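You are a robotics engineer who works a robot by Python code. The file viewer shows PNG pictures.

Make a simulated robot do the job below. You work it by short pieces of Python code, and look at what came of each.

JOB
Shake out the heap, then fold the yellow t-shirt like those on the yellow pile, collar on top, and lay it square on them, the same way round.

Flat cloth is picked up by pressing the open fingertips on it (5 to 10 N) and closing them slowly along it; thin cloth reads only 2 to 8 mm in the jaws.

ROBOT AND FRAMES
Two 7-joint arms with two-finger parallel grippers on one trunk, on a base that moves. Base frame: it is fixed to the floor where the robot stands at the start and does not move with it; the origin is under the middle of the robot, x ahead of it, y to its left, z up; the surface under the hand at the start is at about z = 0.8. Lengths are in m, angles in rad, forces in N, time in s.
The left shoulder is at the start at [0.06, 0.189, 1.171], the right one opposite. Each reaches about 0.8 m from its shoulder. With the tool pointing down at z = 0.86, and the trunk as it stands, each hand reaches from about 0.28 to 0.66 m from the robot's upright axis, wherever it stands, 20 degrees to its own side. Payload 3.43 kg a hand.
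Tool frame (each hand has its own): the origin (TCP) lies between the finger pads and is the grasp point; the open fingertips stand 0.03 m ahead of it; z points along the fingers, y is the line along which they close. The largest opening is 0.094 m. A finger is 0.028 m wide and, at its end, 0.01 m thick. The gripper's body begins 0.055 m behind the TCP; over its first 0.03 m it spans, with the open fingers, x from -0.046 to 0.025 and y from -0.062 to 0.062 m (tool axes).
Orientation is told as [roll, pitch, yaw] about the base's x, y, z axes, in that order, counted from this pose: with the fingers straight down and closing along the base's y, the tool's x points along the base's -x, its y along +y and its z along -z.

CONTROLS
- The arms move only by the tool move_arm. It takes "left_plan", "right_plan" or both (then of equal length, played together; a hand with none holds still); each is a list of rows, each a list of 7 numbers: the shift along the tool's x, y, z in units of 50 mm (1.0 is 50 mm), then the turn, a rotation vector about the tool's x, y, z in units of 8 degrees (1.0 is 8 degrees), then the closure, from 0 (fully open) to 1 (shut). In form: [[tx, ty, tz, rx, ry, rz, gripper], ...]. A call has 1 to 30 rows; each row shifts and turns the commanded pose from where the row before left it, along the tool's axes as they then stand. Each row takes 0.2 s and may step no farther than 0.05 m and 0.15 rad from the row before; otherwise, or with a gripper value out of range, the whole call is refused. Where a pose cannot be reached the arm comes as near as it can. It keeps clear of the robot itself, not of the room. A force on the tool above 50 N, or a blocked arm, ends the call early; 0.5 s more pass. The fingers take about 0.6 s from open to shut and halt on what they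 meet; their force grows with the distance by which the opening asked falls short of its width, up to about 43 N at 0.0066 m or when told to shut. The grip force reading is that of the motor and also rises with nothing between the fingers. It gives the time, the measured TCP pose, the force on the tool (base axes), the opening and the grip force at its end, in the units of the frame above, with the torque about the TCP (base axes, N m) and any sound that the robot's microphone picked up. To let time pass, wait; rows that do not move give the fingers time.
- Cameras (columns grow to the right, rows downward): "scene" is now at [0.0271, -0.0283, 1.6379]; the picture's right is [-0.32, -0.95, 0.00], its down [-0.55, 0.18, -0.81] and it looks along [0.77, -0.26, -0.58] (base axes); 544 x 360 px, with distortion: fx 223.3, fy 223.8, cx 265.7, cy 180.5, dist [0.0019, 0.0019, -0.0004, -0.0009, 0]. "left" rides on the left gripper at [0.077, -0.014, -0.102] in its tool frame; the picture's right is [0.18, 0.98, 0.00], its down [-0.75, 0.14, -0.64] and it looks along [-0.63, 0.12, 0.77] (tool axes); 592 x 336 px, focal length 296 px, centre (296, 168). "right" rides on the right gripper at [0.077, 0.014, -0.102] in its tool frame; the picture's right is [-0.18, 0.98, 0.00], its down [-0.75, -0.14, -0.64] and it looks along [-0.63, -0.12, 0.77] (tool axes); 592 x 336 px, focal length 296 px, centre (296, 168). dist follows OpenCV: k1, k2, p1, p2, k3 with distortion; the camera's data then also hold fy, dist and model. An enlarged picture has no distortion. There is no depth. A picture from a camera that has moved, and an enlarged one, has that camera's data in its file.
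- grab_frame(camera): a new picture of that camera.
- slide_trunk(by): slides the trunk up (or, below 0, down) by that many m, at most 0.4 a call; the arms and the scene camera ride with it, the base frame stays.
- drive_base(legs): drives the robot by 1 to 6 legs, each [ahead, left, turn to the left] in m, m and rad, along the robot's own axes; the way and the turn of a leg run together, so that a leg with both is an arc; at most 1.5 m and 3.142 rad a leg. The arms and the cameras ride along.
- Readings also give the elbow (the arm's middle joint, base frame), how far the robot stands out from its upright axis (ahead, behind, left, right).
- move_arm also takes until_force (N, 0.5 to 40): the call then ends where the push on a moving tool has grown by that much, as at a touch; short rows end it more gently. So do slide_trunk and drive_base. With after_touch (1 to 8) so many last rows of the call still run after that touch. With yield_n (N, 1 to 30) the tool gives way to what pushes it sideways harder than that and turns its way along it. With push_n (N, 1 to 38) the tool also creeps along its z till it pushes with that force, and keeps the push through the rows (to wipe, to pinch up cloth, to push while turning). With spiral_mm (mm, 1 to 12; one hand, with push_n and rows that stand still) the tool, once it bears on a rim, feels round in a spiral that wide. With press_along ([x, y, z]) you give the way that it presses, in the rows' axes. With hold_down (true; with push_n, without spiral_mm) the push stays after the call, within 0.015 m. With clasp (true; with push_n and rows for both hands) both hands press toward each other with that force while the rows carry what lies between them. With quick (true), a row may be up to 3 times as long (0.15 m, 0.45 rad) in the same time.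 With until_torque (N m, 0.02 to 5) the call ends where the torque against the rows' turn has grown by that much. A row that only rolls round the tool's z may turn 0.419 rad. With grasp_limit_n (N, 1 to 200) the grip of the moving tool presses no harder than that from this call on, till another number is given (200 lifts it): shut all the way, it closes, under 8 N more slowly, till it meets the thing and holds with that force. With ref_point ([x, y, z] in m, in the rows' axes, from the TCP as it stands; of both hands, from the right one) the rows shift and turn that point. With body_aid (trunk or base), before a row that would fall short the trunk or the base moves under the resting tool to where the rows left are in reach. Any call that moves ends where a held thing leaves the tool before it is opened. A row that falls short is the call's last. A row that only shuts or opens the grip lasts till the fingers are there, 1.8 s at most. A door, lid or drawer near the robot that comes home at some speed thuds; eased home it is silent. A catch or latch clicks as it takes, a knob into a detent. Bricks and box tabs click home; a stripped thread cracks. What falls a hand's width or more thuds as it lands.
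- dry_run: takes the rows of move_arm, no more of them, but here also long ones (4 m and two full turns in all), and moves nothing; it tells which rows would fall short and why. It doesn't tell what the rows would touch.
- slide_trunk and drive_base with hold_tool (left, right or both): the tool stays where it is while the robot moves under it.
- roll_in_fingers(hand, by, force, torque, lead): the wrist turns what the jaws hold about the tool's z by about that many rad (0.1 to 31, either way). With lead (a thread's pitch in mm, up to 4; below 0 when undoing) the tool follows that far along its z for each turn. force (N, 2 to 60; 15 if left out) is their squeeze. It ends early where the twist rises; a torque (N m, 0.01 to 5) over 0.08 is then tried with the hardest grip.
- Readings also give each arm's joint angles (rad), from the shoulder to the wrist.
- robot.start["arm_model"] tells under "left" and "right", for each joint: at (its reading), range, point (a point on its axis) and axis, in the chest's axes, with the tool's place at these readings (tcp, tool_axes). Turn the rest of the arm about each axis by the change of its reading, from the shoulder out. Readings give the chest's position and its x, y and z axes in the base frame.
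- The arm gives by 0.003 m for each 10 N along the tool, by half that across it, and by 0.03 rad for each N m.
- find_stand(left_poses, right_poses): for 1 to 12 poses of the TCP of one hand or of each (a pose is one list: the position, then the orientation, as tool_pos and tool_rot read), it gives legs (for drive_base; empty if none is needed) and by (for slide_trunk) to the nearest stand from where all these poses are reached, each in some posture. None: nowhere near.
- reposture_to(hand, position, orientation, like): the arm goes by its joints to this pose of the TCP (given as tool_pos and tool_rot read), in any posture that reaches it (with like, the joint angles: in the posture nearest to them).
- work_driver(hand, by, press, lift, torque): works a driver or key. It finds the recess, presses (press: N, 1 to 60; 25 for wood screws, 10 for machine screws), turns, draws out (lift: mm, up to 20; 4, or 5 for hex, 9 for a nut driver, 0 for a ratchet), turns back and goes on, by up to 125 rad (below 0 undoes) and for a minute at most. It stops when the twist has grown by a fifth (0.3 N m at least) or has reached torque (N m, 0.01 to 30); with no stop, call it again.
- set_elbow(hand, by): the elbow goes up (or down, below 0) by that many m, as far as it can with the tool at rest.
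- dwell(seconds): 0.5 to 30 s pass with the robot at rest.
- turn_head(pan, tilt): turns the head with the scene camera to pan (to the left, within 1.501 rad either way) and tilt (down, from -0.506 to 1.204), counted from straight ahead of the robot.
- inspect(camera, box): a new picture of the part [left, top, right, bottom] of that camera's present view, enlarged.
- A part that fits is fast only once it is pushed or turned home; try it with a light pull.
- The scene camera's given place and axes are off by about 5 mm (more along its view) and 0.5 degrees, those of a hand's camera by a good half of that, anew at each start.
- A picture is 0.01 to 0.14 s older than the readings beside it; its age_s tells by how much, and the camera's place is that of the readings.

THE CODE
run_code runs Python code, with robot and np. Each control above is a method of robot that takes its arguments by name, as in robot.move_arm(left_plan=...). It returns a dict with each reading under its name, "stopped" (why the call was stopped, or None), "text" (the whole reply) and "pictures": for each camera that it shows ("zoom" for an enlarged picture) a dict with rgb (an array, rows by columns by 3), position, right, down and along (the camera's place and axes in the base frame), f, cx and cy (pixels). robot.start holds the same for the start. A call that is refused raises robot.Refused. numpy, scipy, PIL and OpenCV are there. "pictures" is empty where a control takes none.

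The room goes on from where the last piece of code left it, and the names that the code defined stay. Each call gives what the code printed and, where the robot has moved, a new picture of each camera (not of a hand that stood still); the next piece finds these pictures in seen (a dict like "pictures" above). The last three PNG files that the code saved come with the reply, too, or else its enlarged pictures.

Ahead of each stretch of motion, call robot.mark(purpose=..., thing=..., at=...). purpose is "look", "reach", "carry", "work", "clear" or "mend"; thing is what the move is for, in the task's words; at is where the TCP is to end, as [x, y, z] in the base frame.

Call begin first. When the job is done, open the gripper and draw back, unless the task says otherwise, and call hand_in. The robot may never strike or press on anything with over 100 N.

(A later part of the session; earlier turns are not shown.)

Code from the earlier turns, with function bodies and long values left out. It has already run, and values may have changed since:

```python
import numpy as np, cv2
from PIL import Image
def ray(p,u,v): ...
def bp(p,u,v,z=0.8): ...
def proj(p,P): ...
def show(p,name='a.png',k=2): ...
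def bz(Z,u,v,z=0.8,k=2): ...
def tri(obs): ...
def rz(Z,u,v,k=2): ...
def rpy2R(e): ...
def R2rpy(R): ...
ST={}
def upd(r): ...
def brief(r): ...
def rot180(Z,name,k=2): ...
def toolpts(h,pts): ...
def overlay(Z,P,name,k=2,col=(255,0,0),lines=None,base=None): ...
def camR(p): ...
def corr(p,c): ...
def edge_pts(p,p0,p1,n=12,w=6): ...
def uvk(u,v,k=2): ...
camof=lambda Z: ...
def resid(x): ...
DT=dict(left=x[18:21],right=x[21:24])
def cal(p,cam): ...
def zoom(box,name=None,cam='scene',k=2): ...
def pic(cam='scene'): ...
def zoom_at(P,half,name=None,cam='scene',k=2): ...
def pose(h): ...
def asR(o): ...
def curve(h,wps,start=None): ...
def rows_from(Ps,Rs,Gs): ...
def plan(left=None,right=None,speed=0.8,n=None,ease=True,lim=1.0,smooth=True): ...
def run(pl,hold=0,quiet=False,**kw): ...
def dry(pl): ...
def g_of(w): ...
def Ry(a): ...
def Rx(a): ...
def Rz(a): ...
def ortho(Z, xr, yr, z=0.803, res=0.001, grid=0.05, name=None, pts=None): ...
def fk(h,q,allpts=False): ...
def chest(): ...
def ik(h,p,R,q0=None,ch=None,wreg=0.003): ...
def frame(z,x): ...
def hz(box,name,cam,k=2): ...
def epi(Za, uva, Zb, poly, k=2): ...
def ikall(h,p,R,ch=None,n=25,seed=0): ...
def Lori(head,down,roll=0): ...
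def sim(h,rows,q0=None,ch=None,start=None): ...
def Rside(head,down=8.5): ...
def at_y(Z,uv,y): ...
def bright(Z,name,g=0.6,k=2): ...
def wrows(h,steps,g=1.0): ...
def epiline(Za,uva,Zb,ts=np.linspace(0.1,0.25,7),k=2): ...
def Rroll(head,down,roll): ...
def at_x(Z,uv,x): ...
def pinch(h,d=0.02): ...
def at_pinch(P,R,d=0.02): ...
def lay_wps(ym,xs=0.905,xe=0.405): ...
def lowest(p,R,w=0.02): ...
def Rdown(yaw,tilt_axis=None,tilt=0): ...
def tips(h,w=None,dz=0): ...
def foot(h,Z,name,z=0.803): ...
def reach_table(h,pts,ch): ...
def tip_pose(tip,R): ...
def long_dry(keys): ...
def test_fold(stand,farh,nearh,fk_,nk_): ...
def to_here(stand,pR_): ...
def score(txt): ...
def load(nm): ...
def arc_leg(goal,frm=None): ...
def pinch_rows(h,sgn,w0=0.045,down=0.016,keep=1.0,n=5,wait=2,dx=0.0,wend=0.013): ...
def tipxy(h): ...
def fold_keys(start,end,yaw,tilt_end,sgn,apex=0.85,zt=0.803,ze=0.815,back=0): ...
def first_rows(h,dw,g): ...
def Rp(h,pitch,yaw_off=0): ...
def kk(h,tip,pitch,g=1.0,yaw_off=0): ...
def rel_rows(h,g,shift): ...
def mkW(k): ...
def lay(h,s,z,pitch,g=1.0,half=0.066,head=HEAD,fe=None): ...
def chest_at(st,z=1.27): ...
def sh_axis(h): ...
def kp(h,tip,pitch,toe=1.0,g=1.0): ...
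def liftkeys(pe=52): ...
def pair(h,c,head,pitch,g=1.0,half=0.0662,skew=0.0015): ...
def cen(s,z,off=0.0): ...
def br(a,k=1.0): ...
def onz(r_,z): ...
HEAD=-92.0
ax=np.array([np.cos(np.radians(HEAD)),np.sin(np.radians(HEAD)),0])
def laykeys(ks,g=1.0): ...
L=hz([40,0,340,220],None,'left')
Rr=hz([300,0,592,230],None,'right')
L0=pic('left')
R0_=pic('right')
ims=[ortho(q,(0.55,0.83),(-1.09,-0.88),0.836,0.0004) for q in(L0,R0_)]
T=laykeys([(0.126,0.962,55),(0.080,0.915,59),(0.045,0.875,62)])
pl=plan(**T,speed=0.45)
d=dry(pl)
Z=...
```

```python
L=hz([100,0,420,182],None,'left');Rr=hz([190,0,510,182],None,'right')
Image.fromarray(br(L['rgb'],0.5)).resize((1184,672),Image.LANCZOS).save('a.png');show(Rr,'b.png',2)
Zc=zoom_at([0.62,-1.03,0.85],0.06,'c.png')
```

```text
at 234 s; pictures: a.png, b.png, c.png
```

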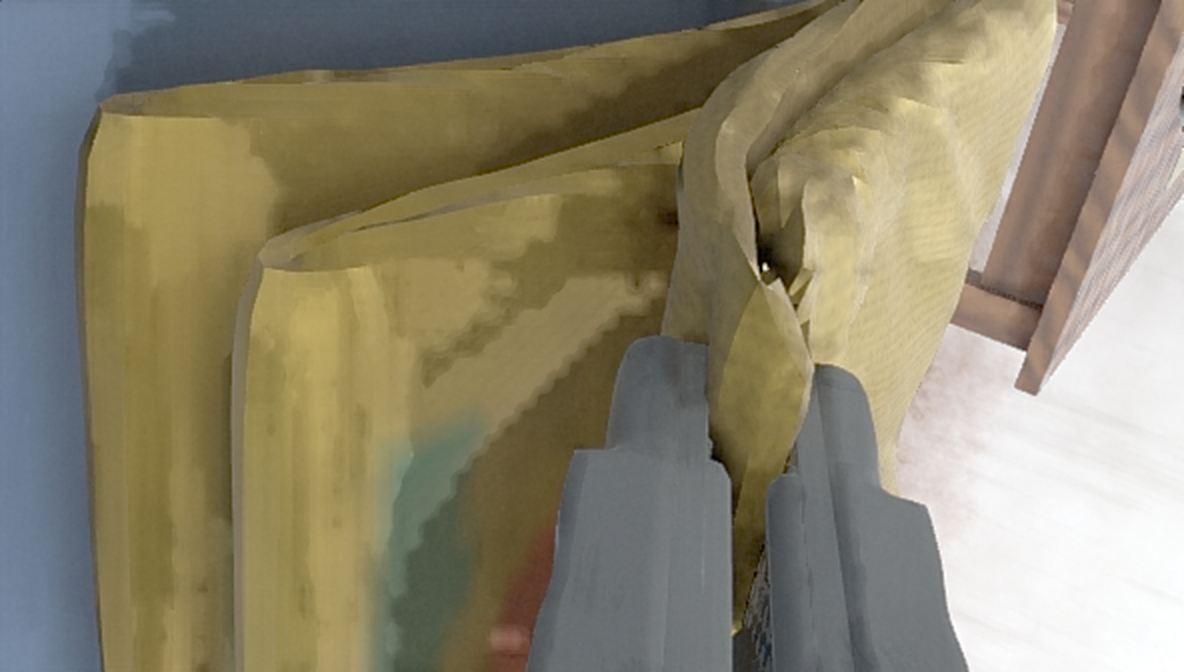

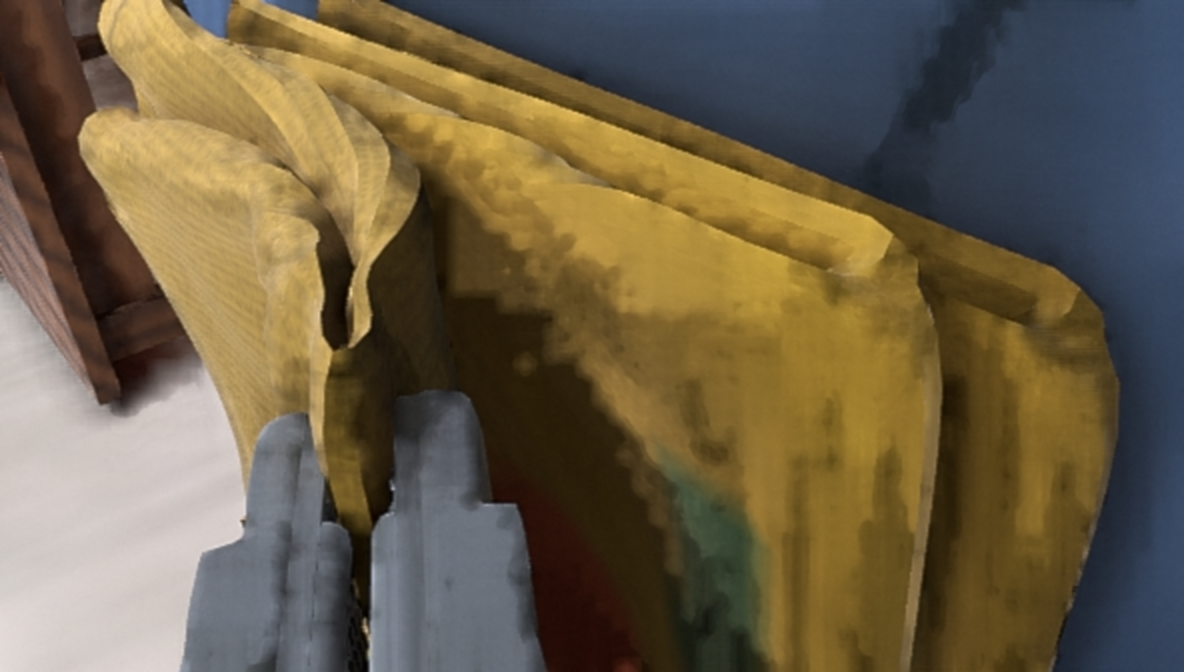

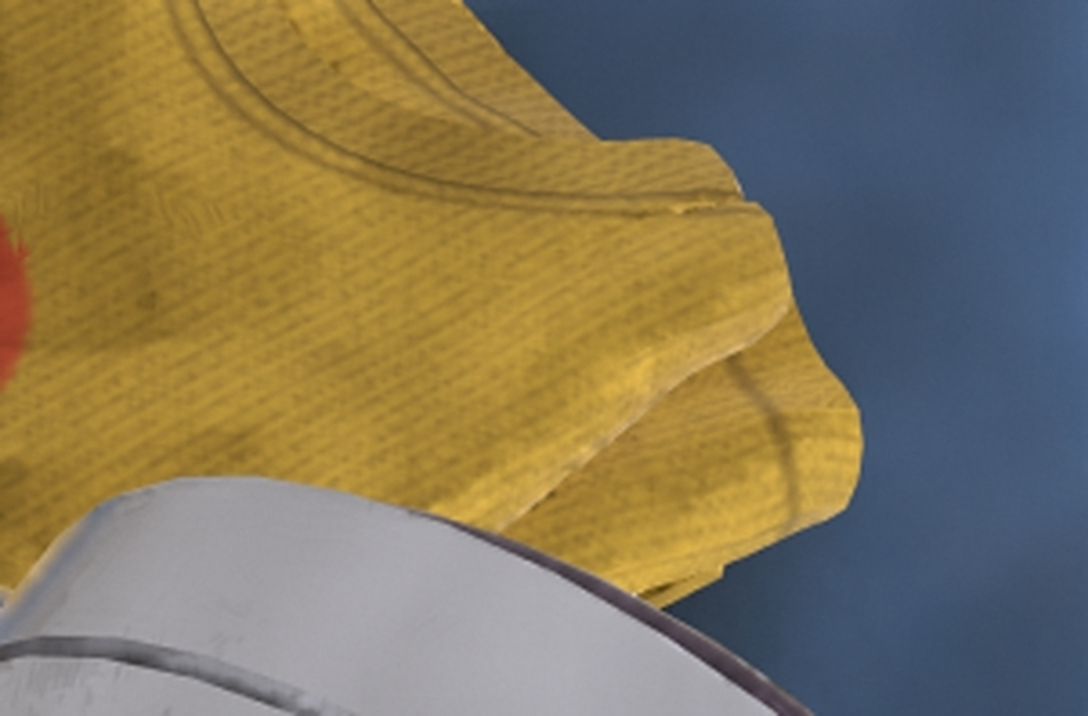

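```python
print('hem corner',tri([rz(Zc,860,430),rz(Rr,101,15)]))
print('shoulder',tri([rz(Zc,788,300),rz(Rr,82,135)]))
print('pile top shirt hem corner', onz(rz(Rr,232,5),0.825),'pile top fold corner',onz(rz(Rr,912,265),0.832),onz(rz(L,262,265),0.832))
for nm,Zx,p in (('disc',Z,(515,367)),('collar far tip',Z,(688,170)),('collar near tip',Z,(828,318)),('neck front outer',Z,(650,290))):
    print(nm,[onz(rz(Zx,*p),z).round(3).tolist() for z in(0.85,0.86,0.87)])
print('my fold corner R',tri([rz(Rr,345,347)]+[ (tipxy('right')+np.array([-0.03,0.02,0.3]),np.array([0,0,-1.]))]))
```

```text
hem corner (array([ 0.581, -1.063,  0.854]), [0.0001, 0.0001])
shoulder (array([ 0.604, -1.062,  0.868]), [0.0025, 0.0025])
pile top shirt hem corner [ 0.585 -1.044  0.825] pile top fold corner [ 0.598 -0.824  0.832] [ 0.779 -0.829  0.832]
disc [[0.698, -0.941, 0.85], [0.694, -0.937, 0.86], [0.689, -0.933, 0.87]]
collar far tip [[0.744, -1.083, 0.85], [0.739, -1.077, 0.86], [0.734, -1.072, 0.87]]
collar near tip [[0.636, -1.083, 0.85], [0.632, -1.077, 0.86], [0.628, -1.072, 0.87]]
neck front outer [[0.697, -1.021, 0.85], [0.692, -1.017, 0.86], [0.688, -1.012, 0.87]]
my fold corner R (array([ 0.594, -0.847,  0.889]), [0.0014, 0.0014])
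at 234 s; pictures: none, as the robot has not moved
```

```python
T=laykeys([(0.025,0.869,63)])
pl=plan(**T,n=3);d=dry(pl)
if 'every row' in d['text']:
    robot.mark(purpose='carry',thing='folded yellow t-shirt: lay it square on the yellow pile',at=[0.693,-0.821,0.884])
    r=run(pl);print(tipxy('left'),tipxy('right'))
    Z=zoom_at([0.69,-0.95,0.86],0.17)
    ortho(Z,(0.54,0.86),(-1.13,-0.77),0.863,0.0004,name='o.png')
    L=hz([100,0,420,182],None,'left');Rr=hz([190,0,510,182],None,'right')
    Image.fromarray(br(L['rgb'],0.5)).resize((1184,672),Image.LANCZOS).save('a.png');show(Rr,'b.png',2)
```

```text
3 rows: every row is in reach
left pos [0.7591, -0.8221, 0.8834] rot [1.103, 0.002, 3.114] F [-0.1, 0.4, 0.6] w 0.0085 gf 15.9
right pos [0.6268, -0.8215, 0.8862] rot [-1.103, -0.002, -0.03] F [1.2, 0.3, 0.2] w 0.0071 gf 35.6
t 238.6 stopped None base [0.28, -0.5893, -0.478] chest [0.2825, -0.5921, 1.2707]
  >> ["left joints allow a turn about the tool's z of: [1.571, -4.363]", "right joints allow a turn about the tool's z of: [5.061, -1.047]"]
[ 0.758 -0.849  0.87 ] [ 0.626 -0.848  0.873]
at 240 s; pictures: scene, right, left, o.png, a.png, b.png
```

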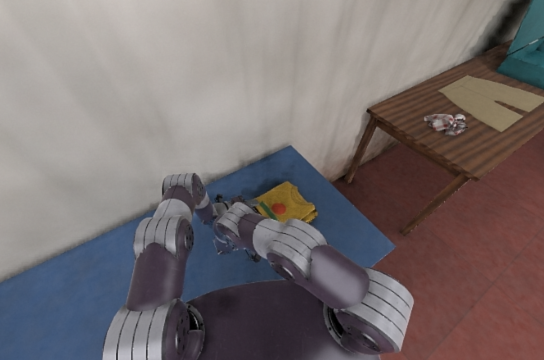

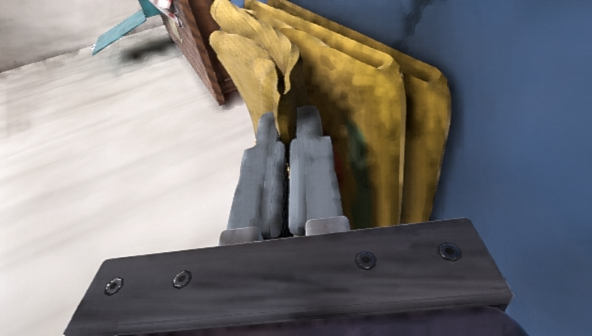

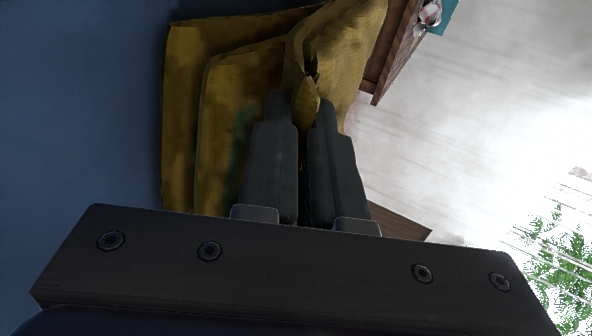

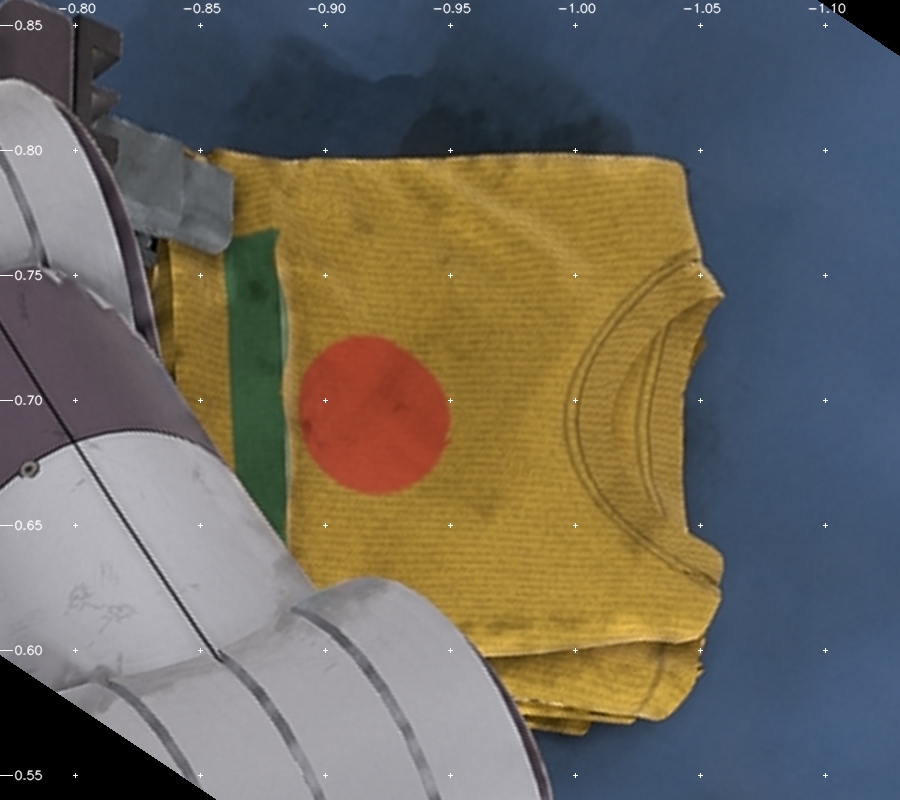

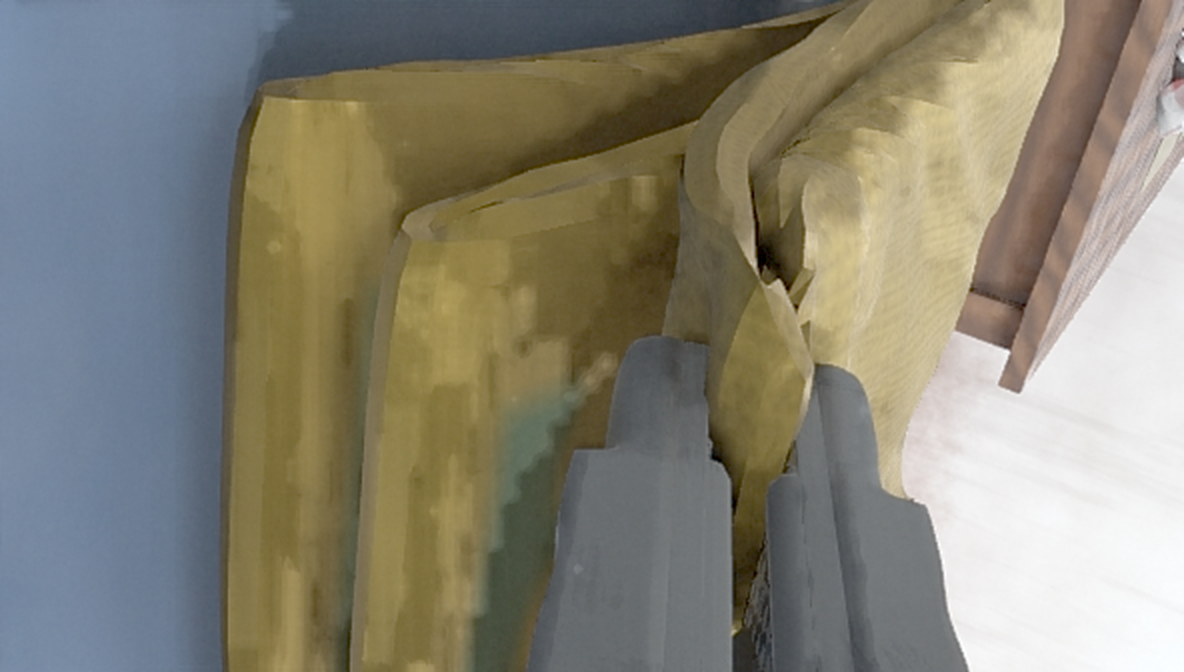

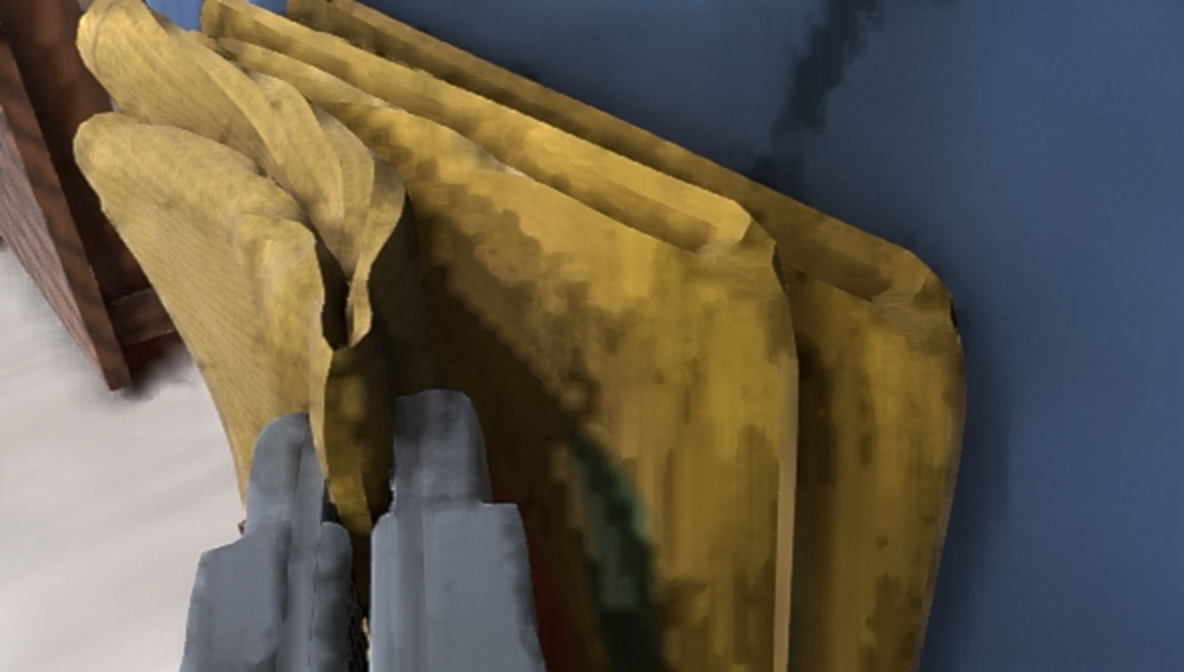

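```python
g=g_of(0.025)
W={h:[pair(h,cen(s_,z_),HEAD,p_,gg) for s_,z_,p_,gg in[(-0.005,0.870,63,g),(-0.032,0.882,61,g),(-0.06,0.94,52,g_of(0.06)),(-0.075,1.0,44,0.0)]] for h in('left','right')}
d=dry(plan(**W,speed=0.55))
if 'every row' in d['text']:
    robot.mark(purpose='clear',thing='folded yellow t-shirt: let go on the pile',at=[0.696,-0.73,1.02])
    r=run({h+'_plan':[[0,0,0,0,0,0,g]]*3 for h in('left','right')})
    pl=plan(**W,speed=0.5);d=dry(pl)
    if 'every row' in d['text']:
        r=run(pl)
    Z=zoom_at([0.69,-0.94,0.86],0.17,'z.png')
    ortho(Z,(0.54,0.86),(-1.13,-0.77),0.86,0.0004,name='o.png')
```

```text
8 rows: every row is in reach
left pos [0.7589, -0.8225, 0.8834] rot [1.103, 0.0, 3.108] F [0.6, 0.7, 0.6] w 0.0255 gf 0.0
right pos [0.6268, -0.8207, 0.8858] rot [-1.103, 0.0, -0.03] F [0.2, 0.2, 0.7] w 0.0252 gf 0.0
t 248.7 stopped None base [0.28, -0.5893, -0.478] chest [0.2825, -0.5921, 1.2707]
  >> ["left joints allow a turn about the tool's z of: [1.571, -4.363]", "right joints allow a turn about the tool's z of: [5.061, -1.047]"]
9 rows: every row is in reach
left pos [0.7617, -0.7285, 1.0211] rot [0.77, 0.004, 3.114] F [0.5, 0.2, 0.5] w 0.0939 gf 0.0
right pos [0.6302, -0.7267, 1.0252] rot [-0.768, 0.0, -0.036] F [0.7, 0.5, 0.4] w 0.0939 gf 0.1
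t 251.4 stopped None base [0.28, -0.5893, -0.478] chest [0.2823, -0.5914, 1.2709]
  >> ["left joints allow a turn about the tool's z of: [2.443, -4.189]", "right joints allow a turn about the tool's z of: [5.236, -0.873]"]
at 251 s; pictures: scene, right, left, z.png, o.png
```

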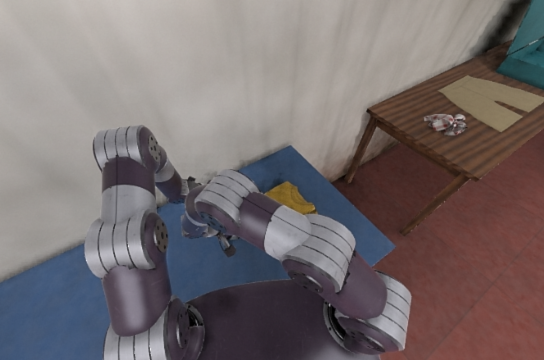

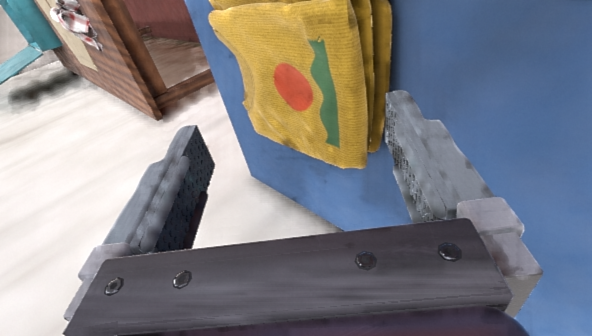

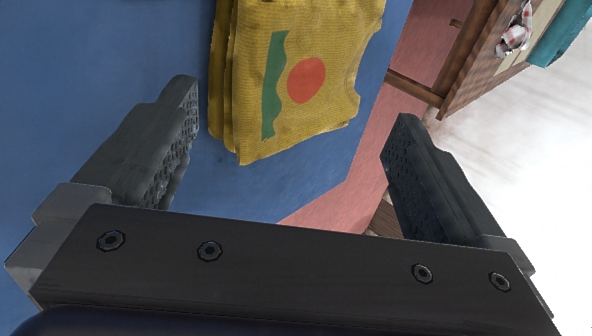

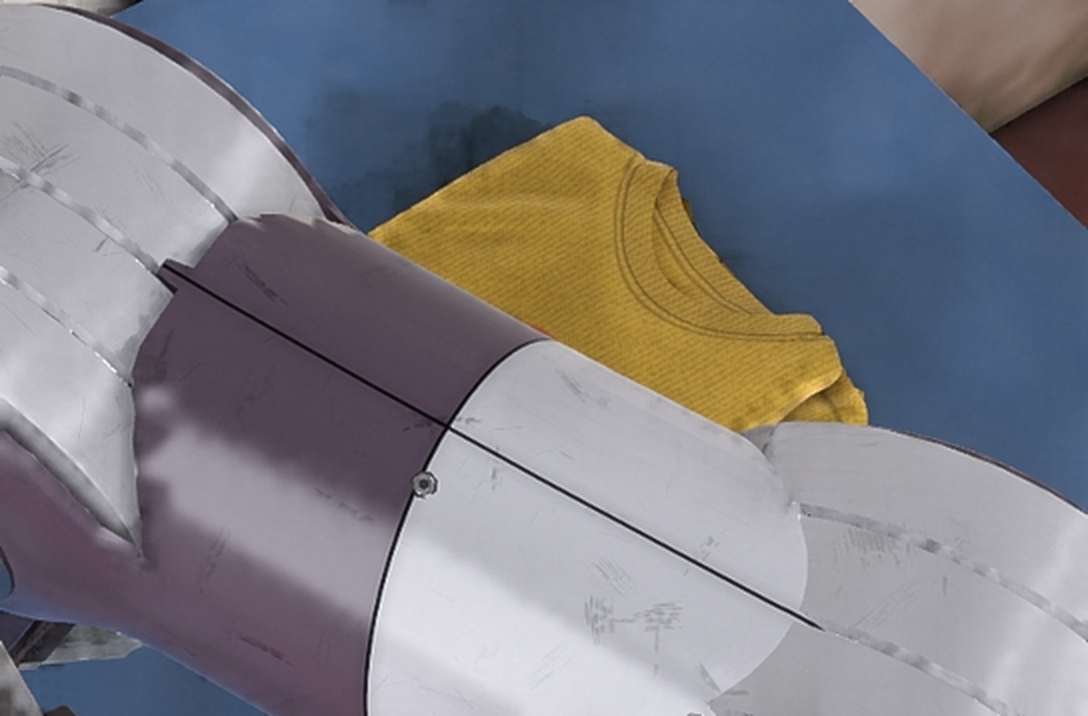

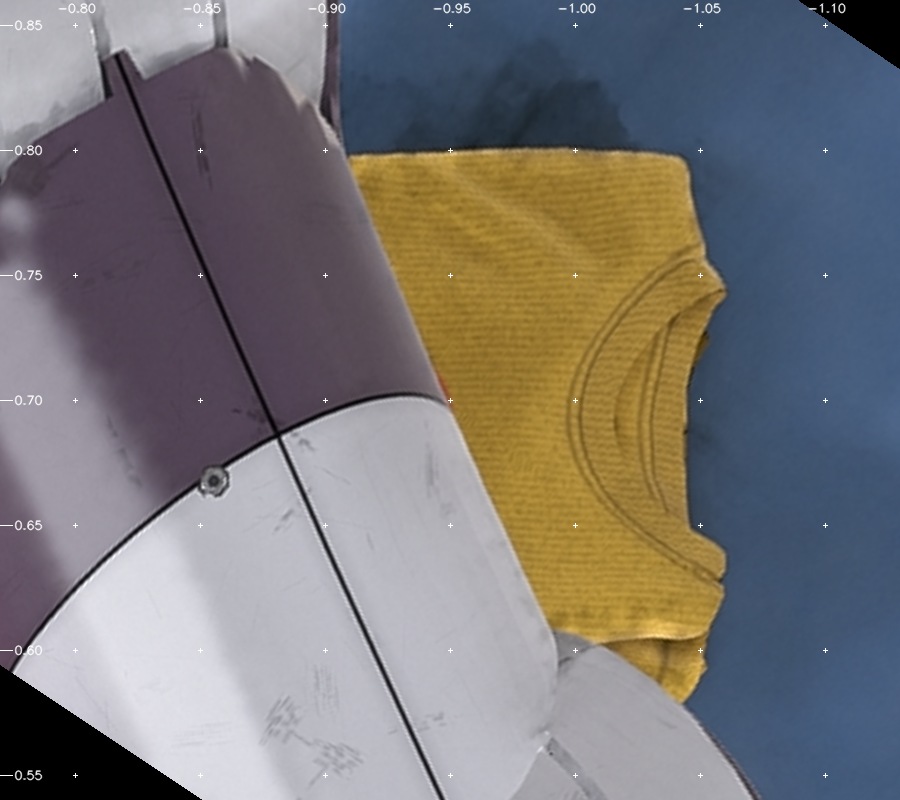

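```python
L=hz([150,0,450,175],None,'left');Rr=hz([150,0,450,175],None,'right')
L['rgb']=br(L['rgb'],0.65)
Image.fromarray(np.rot90(L['rgb'],1)).resize((672,1184),Image.LANCZOS).save('a0.png')
Image.fromarray(np.hstack([np.array(Image.fromarray(np.rot90(L['rgb'],1)).resize((672,1184),Image.LANCZOS)),np.array(Image.fromarray(np.rot90(Rr['rgb'],-1)).resize((672,1184),Image.LANCZOS))])).save('a.png')
pts=[(0.598,-0.824),(0.784,-0.83),(0.786,-1.045),(0.591,-1.041)]
ims=[ortho(q,(0.55,0.84),(-1.10,-0.78),0.862,0.0005,pts=pts) for q in(L,Rr)]
Image.fromarray(np.hstack(ims)).save('o.png')
```

```text
at 251 s; pictures: a0.png, a.png, o.png
```

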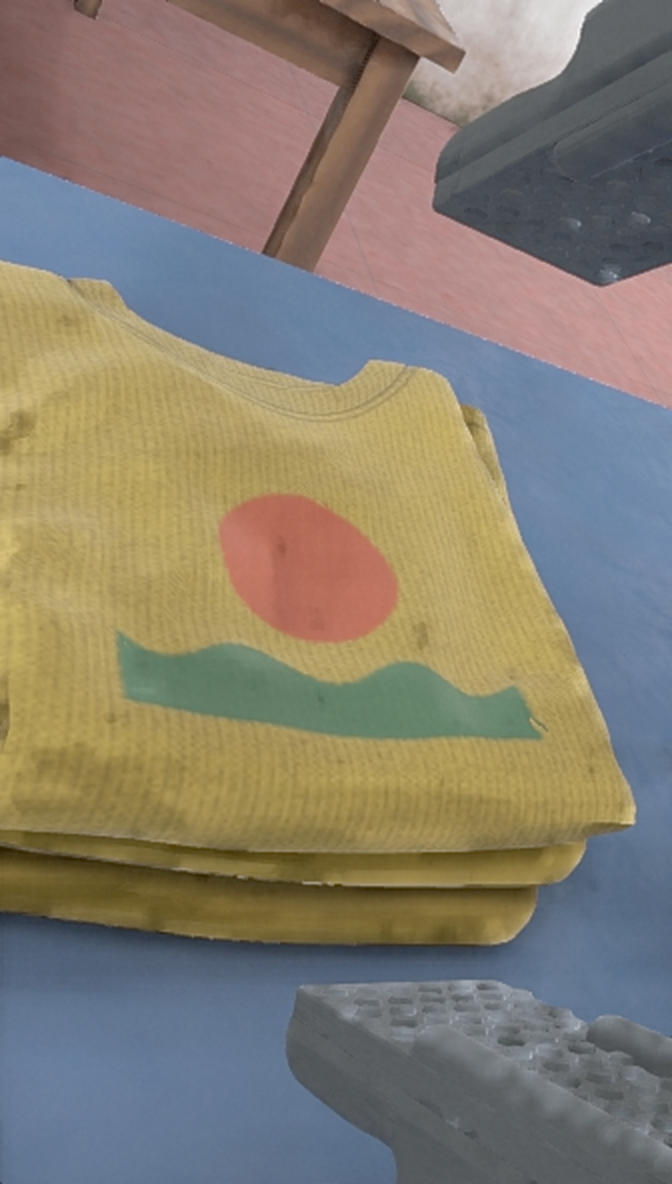

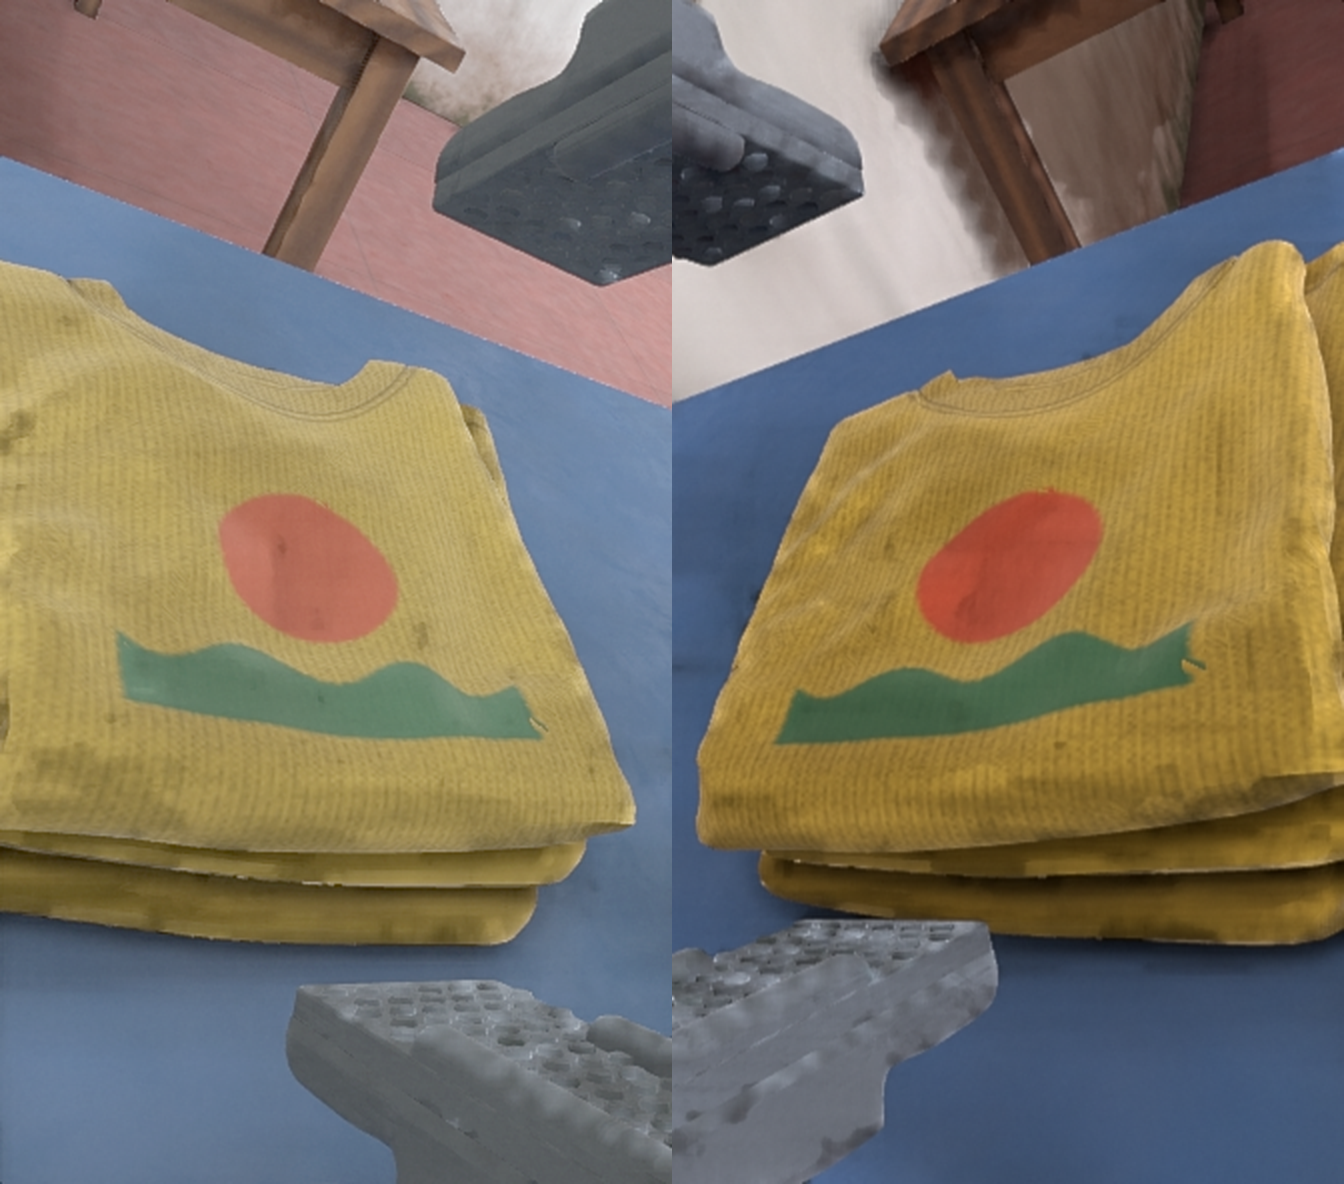

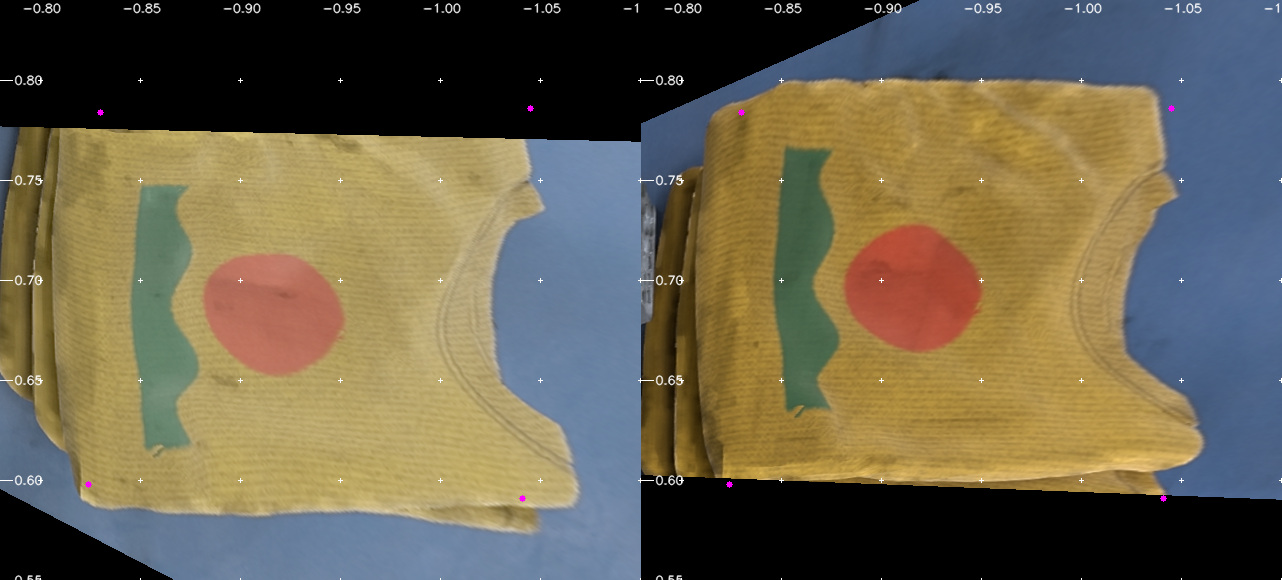

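```python
def Lp(u,v): return rz(L,1183-v,u)          # from the rotated left picture
def Rq(u,v): return rz(Rr,v,671-(u-672))     # from the rotated right picture
for nm,a,b in(('bar far end',(124,697),(775,743)),('bar near end',(545,737),(1190,684)),('disc',(308,567),(1010,567)),('collar far tip',(108,282),(950,371)),('fold near corner',(634,818),(1340,775))):
    print(nm,tri([Lp(*a),Rq(*b)]))
print('pile had: bar ends (0.762,-0.843),(0.635,-0.838); disc (0.692,-0.908); collar tips y -1.062; fold corner (0.598,-0.824)')
print(tipxy('left'),tipxy('right'),ST['left_elbow'],ST['right_elbow'],ST['left_width'],ST['right_width'])
```

```text
bar far end (array([ 0.753, -0.839,  0.876]), [0.0005, 0.0005])
bar near end (array([ 0.629, -0.839,  0.877]), [0.0005, 0.0005])
disc (array([ 0.69 , -0.906,  0.869]), [0.0006, 0.0006])
collar far tip (array([ 0.738, -1.04 ,  0.867]), [0.0011, 0.0011])
fold near corner (array([ 0.6  , -0.814,  0.87 ]), [0.0012, 0.0012])
pile had: bar ends (0.762,-0.843),(0.635,-0.838); disc (0.692,-0.908); collar tips y -1.062; fold corner (0.598,-0.824)
[ 0.761 -0.749  1.   ] [ 0.629 -0.748  1.004] [0.6748, -0.5519, 1.425] [0.4951, -0.6569, 1.397] 0.0939 0.0939
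at 251 s; pictures: none, as the robot has not moved
```

Request:
hand_in()

```text
Handed in.
```

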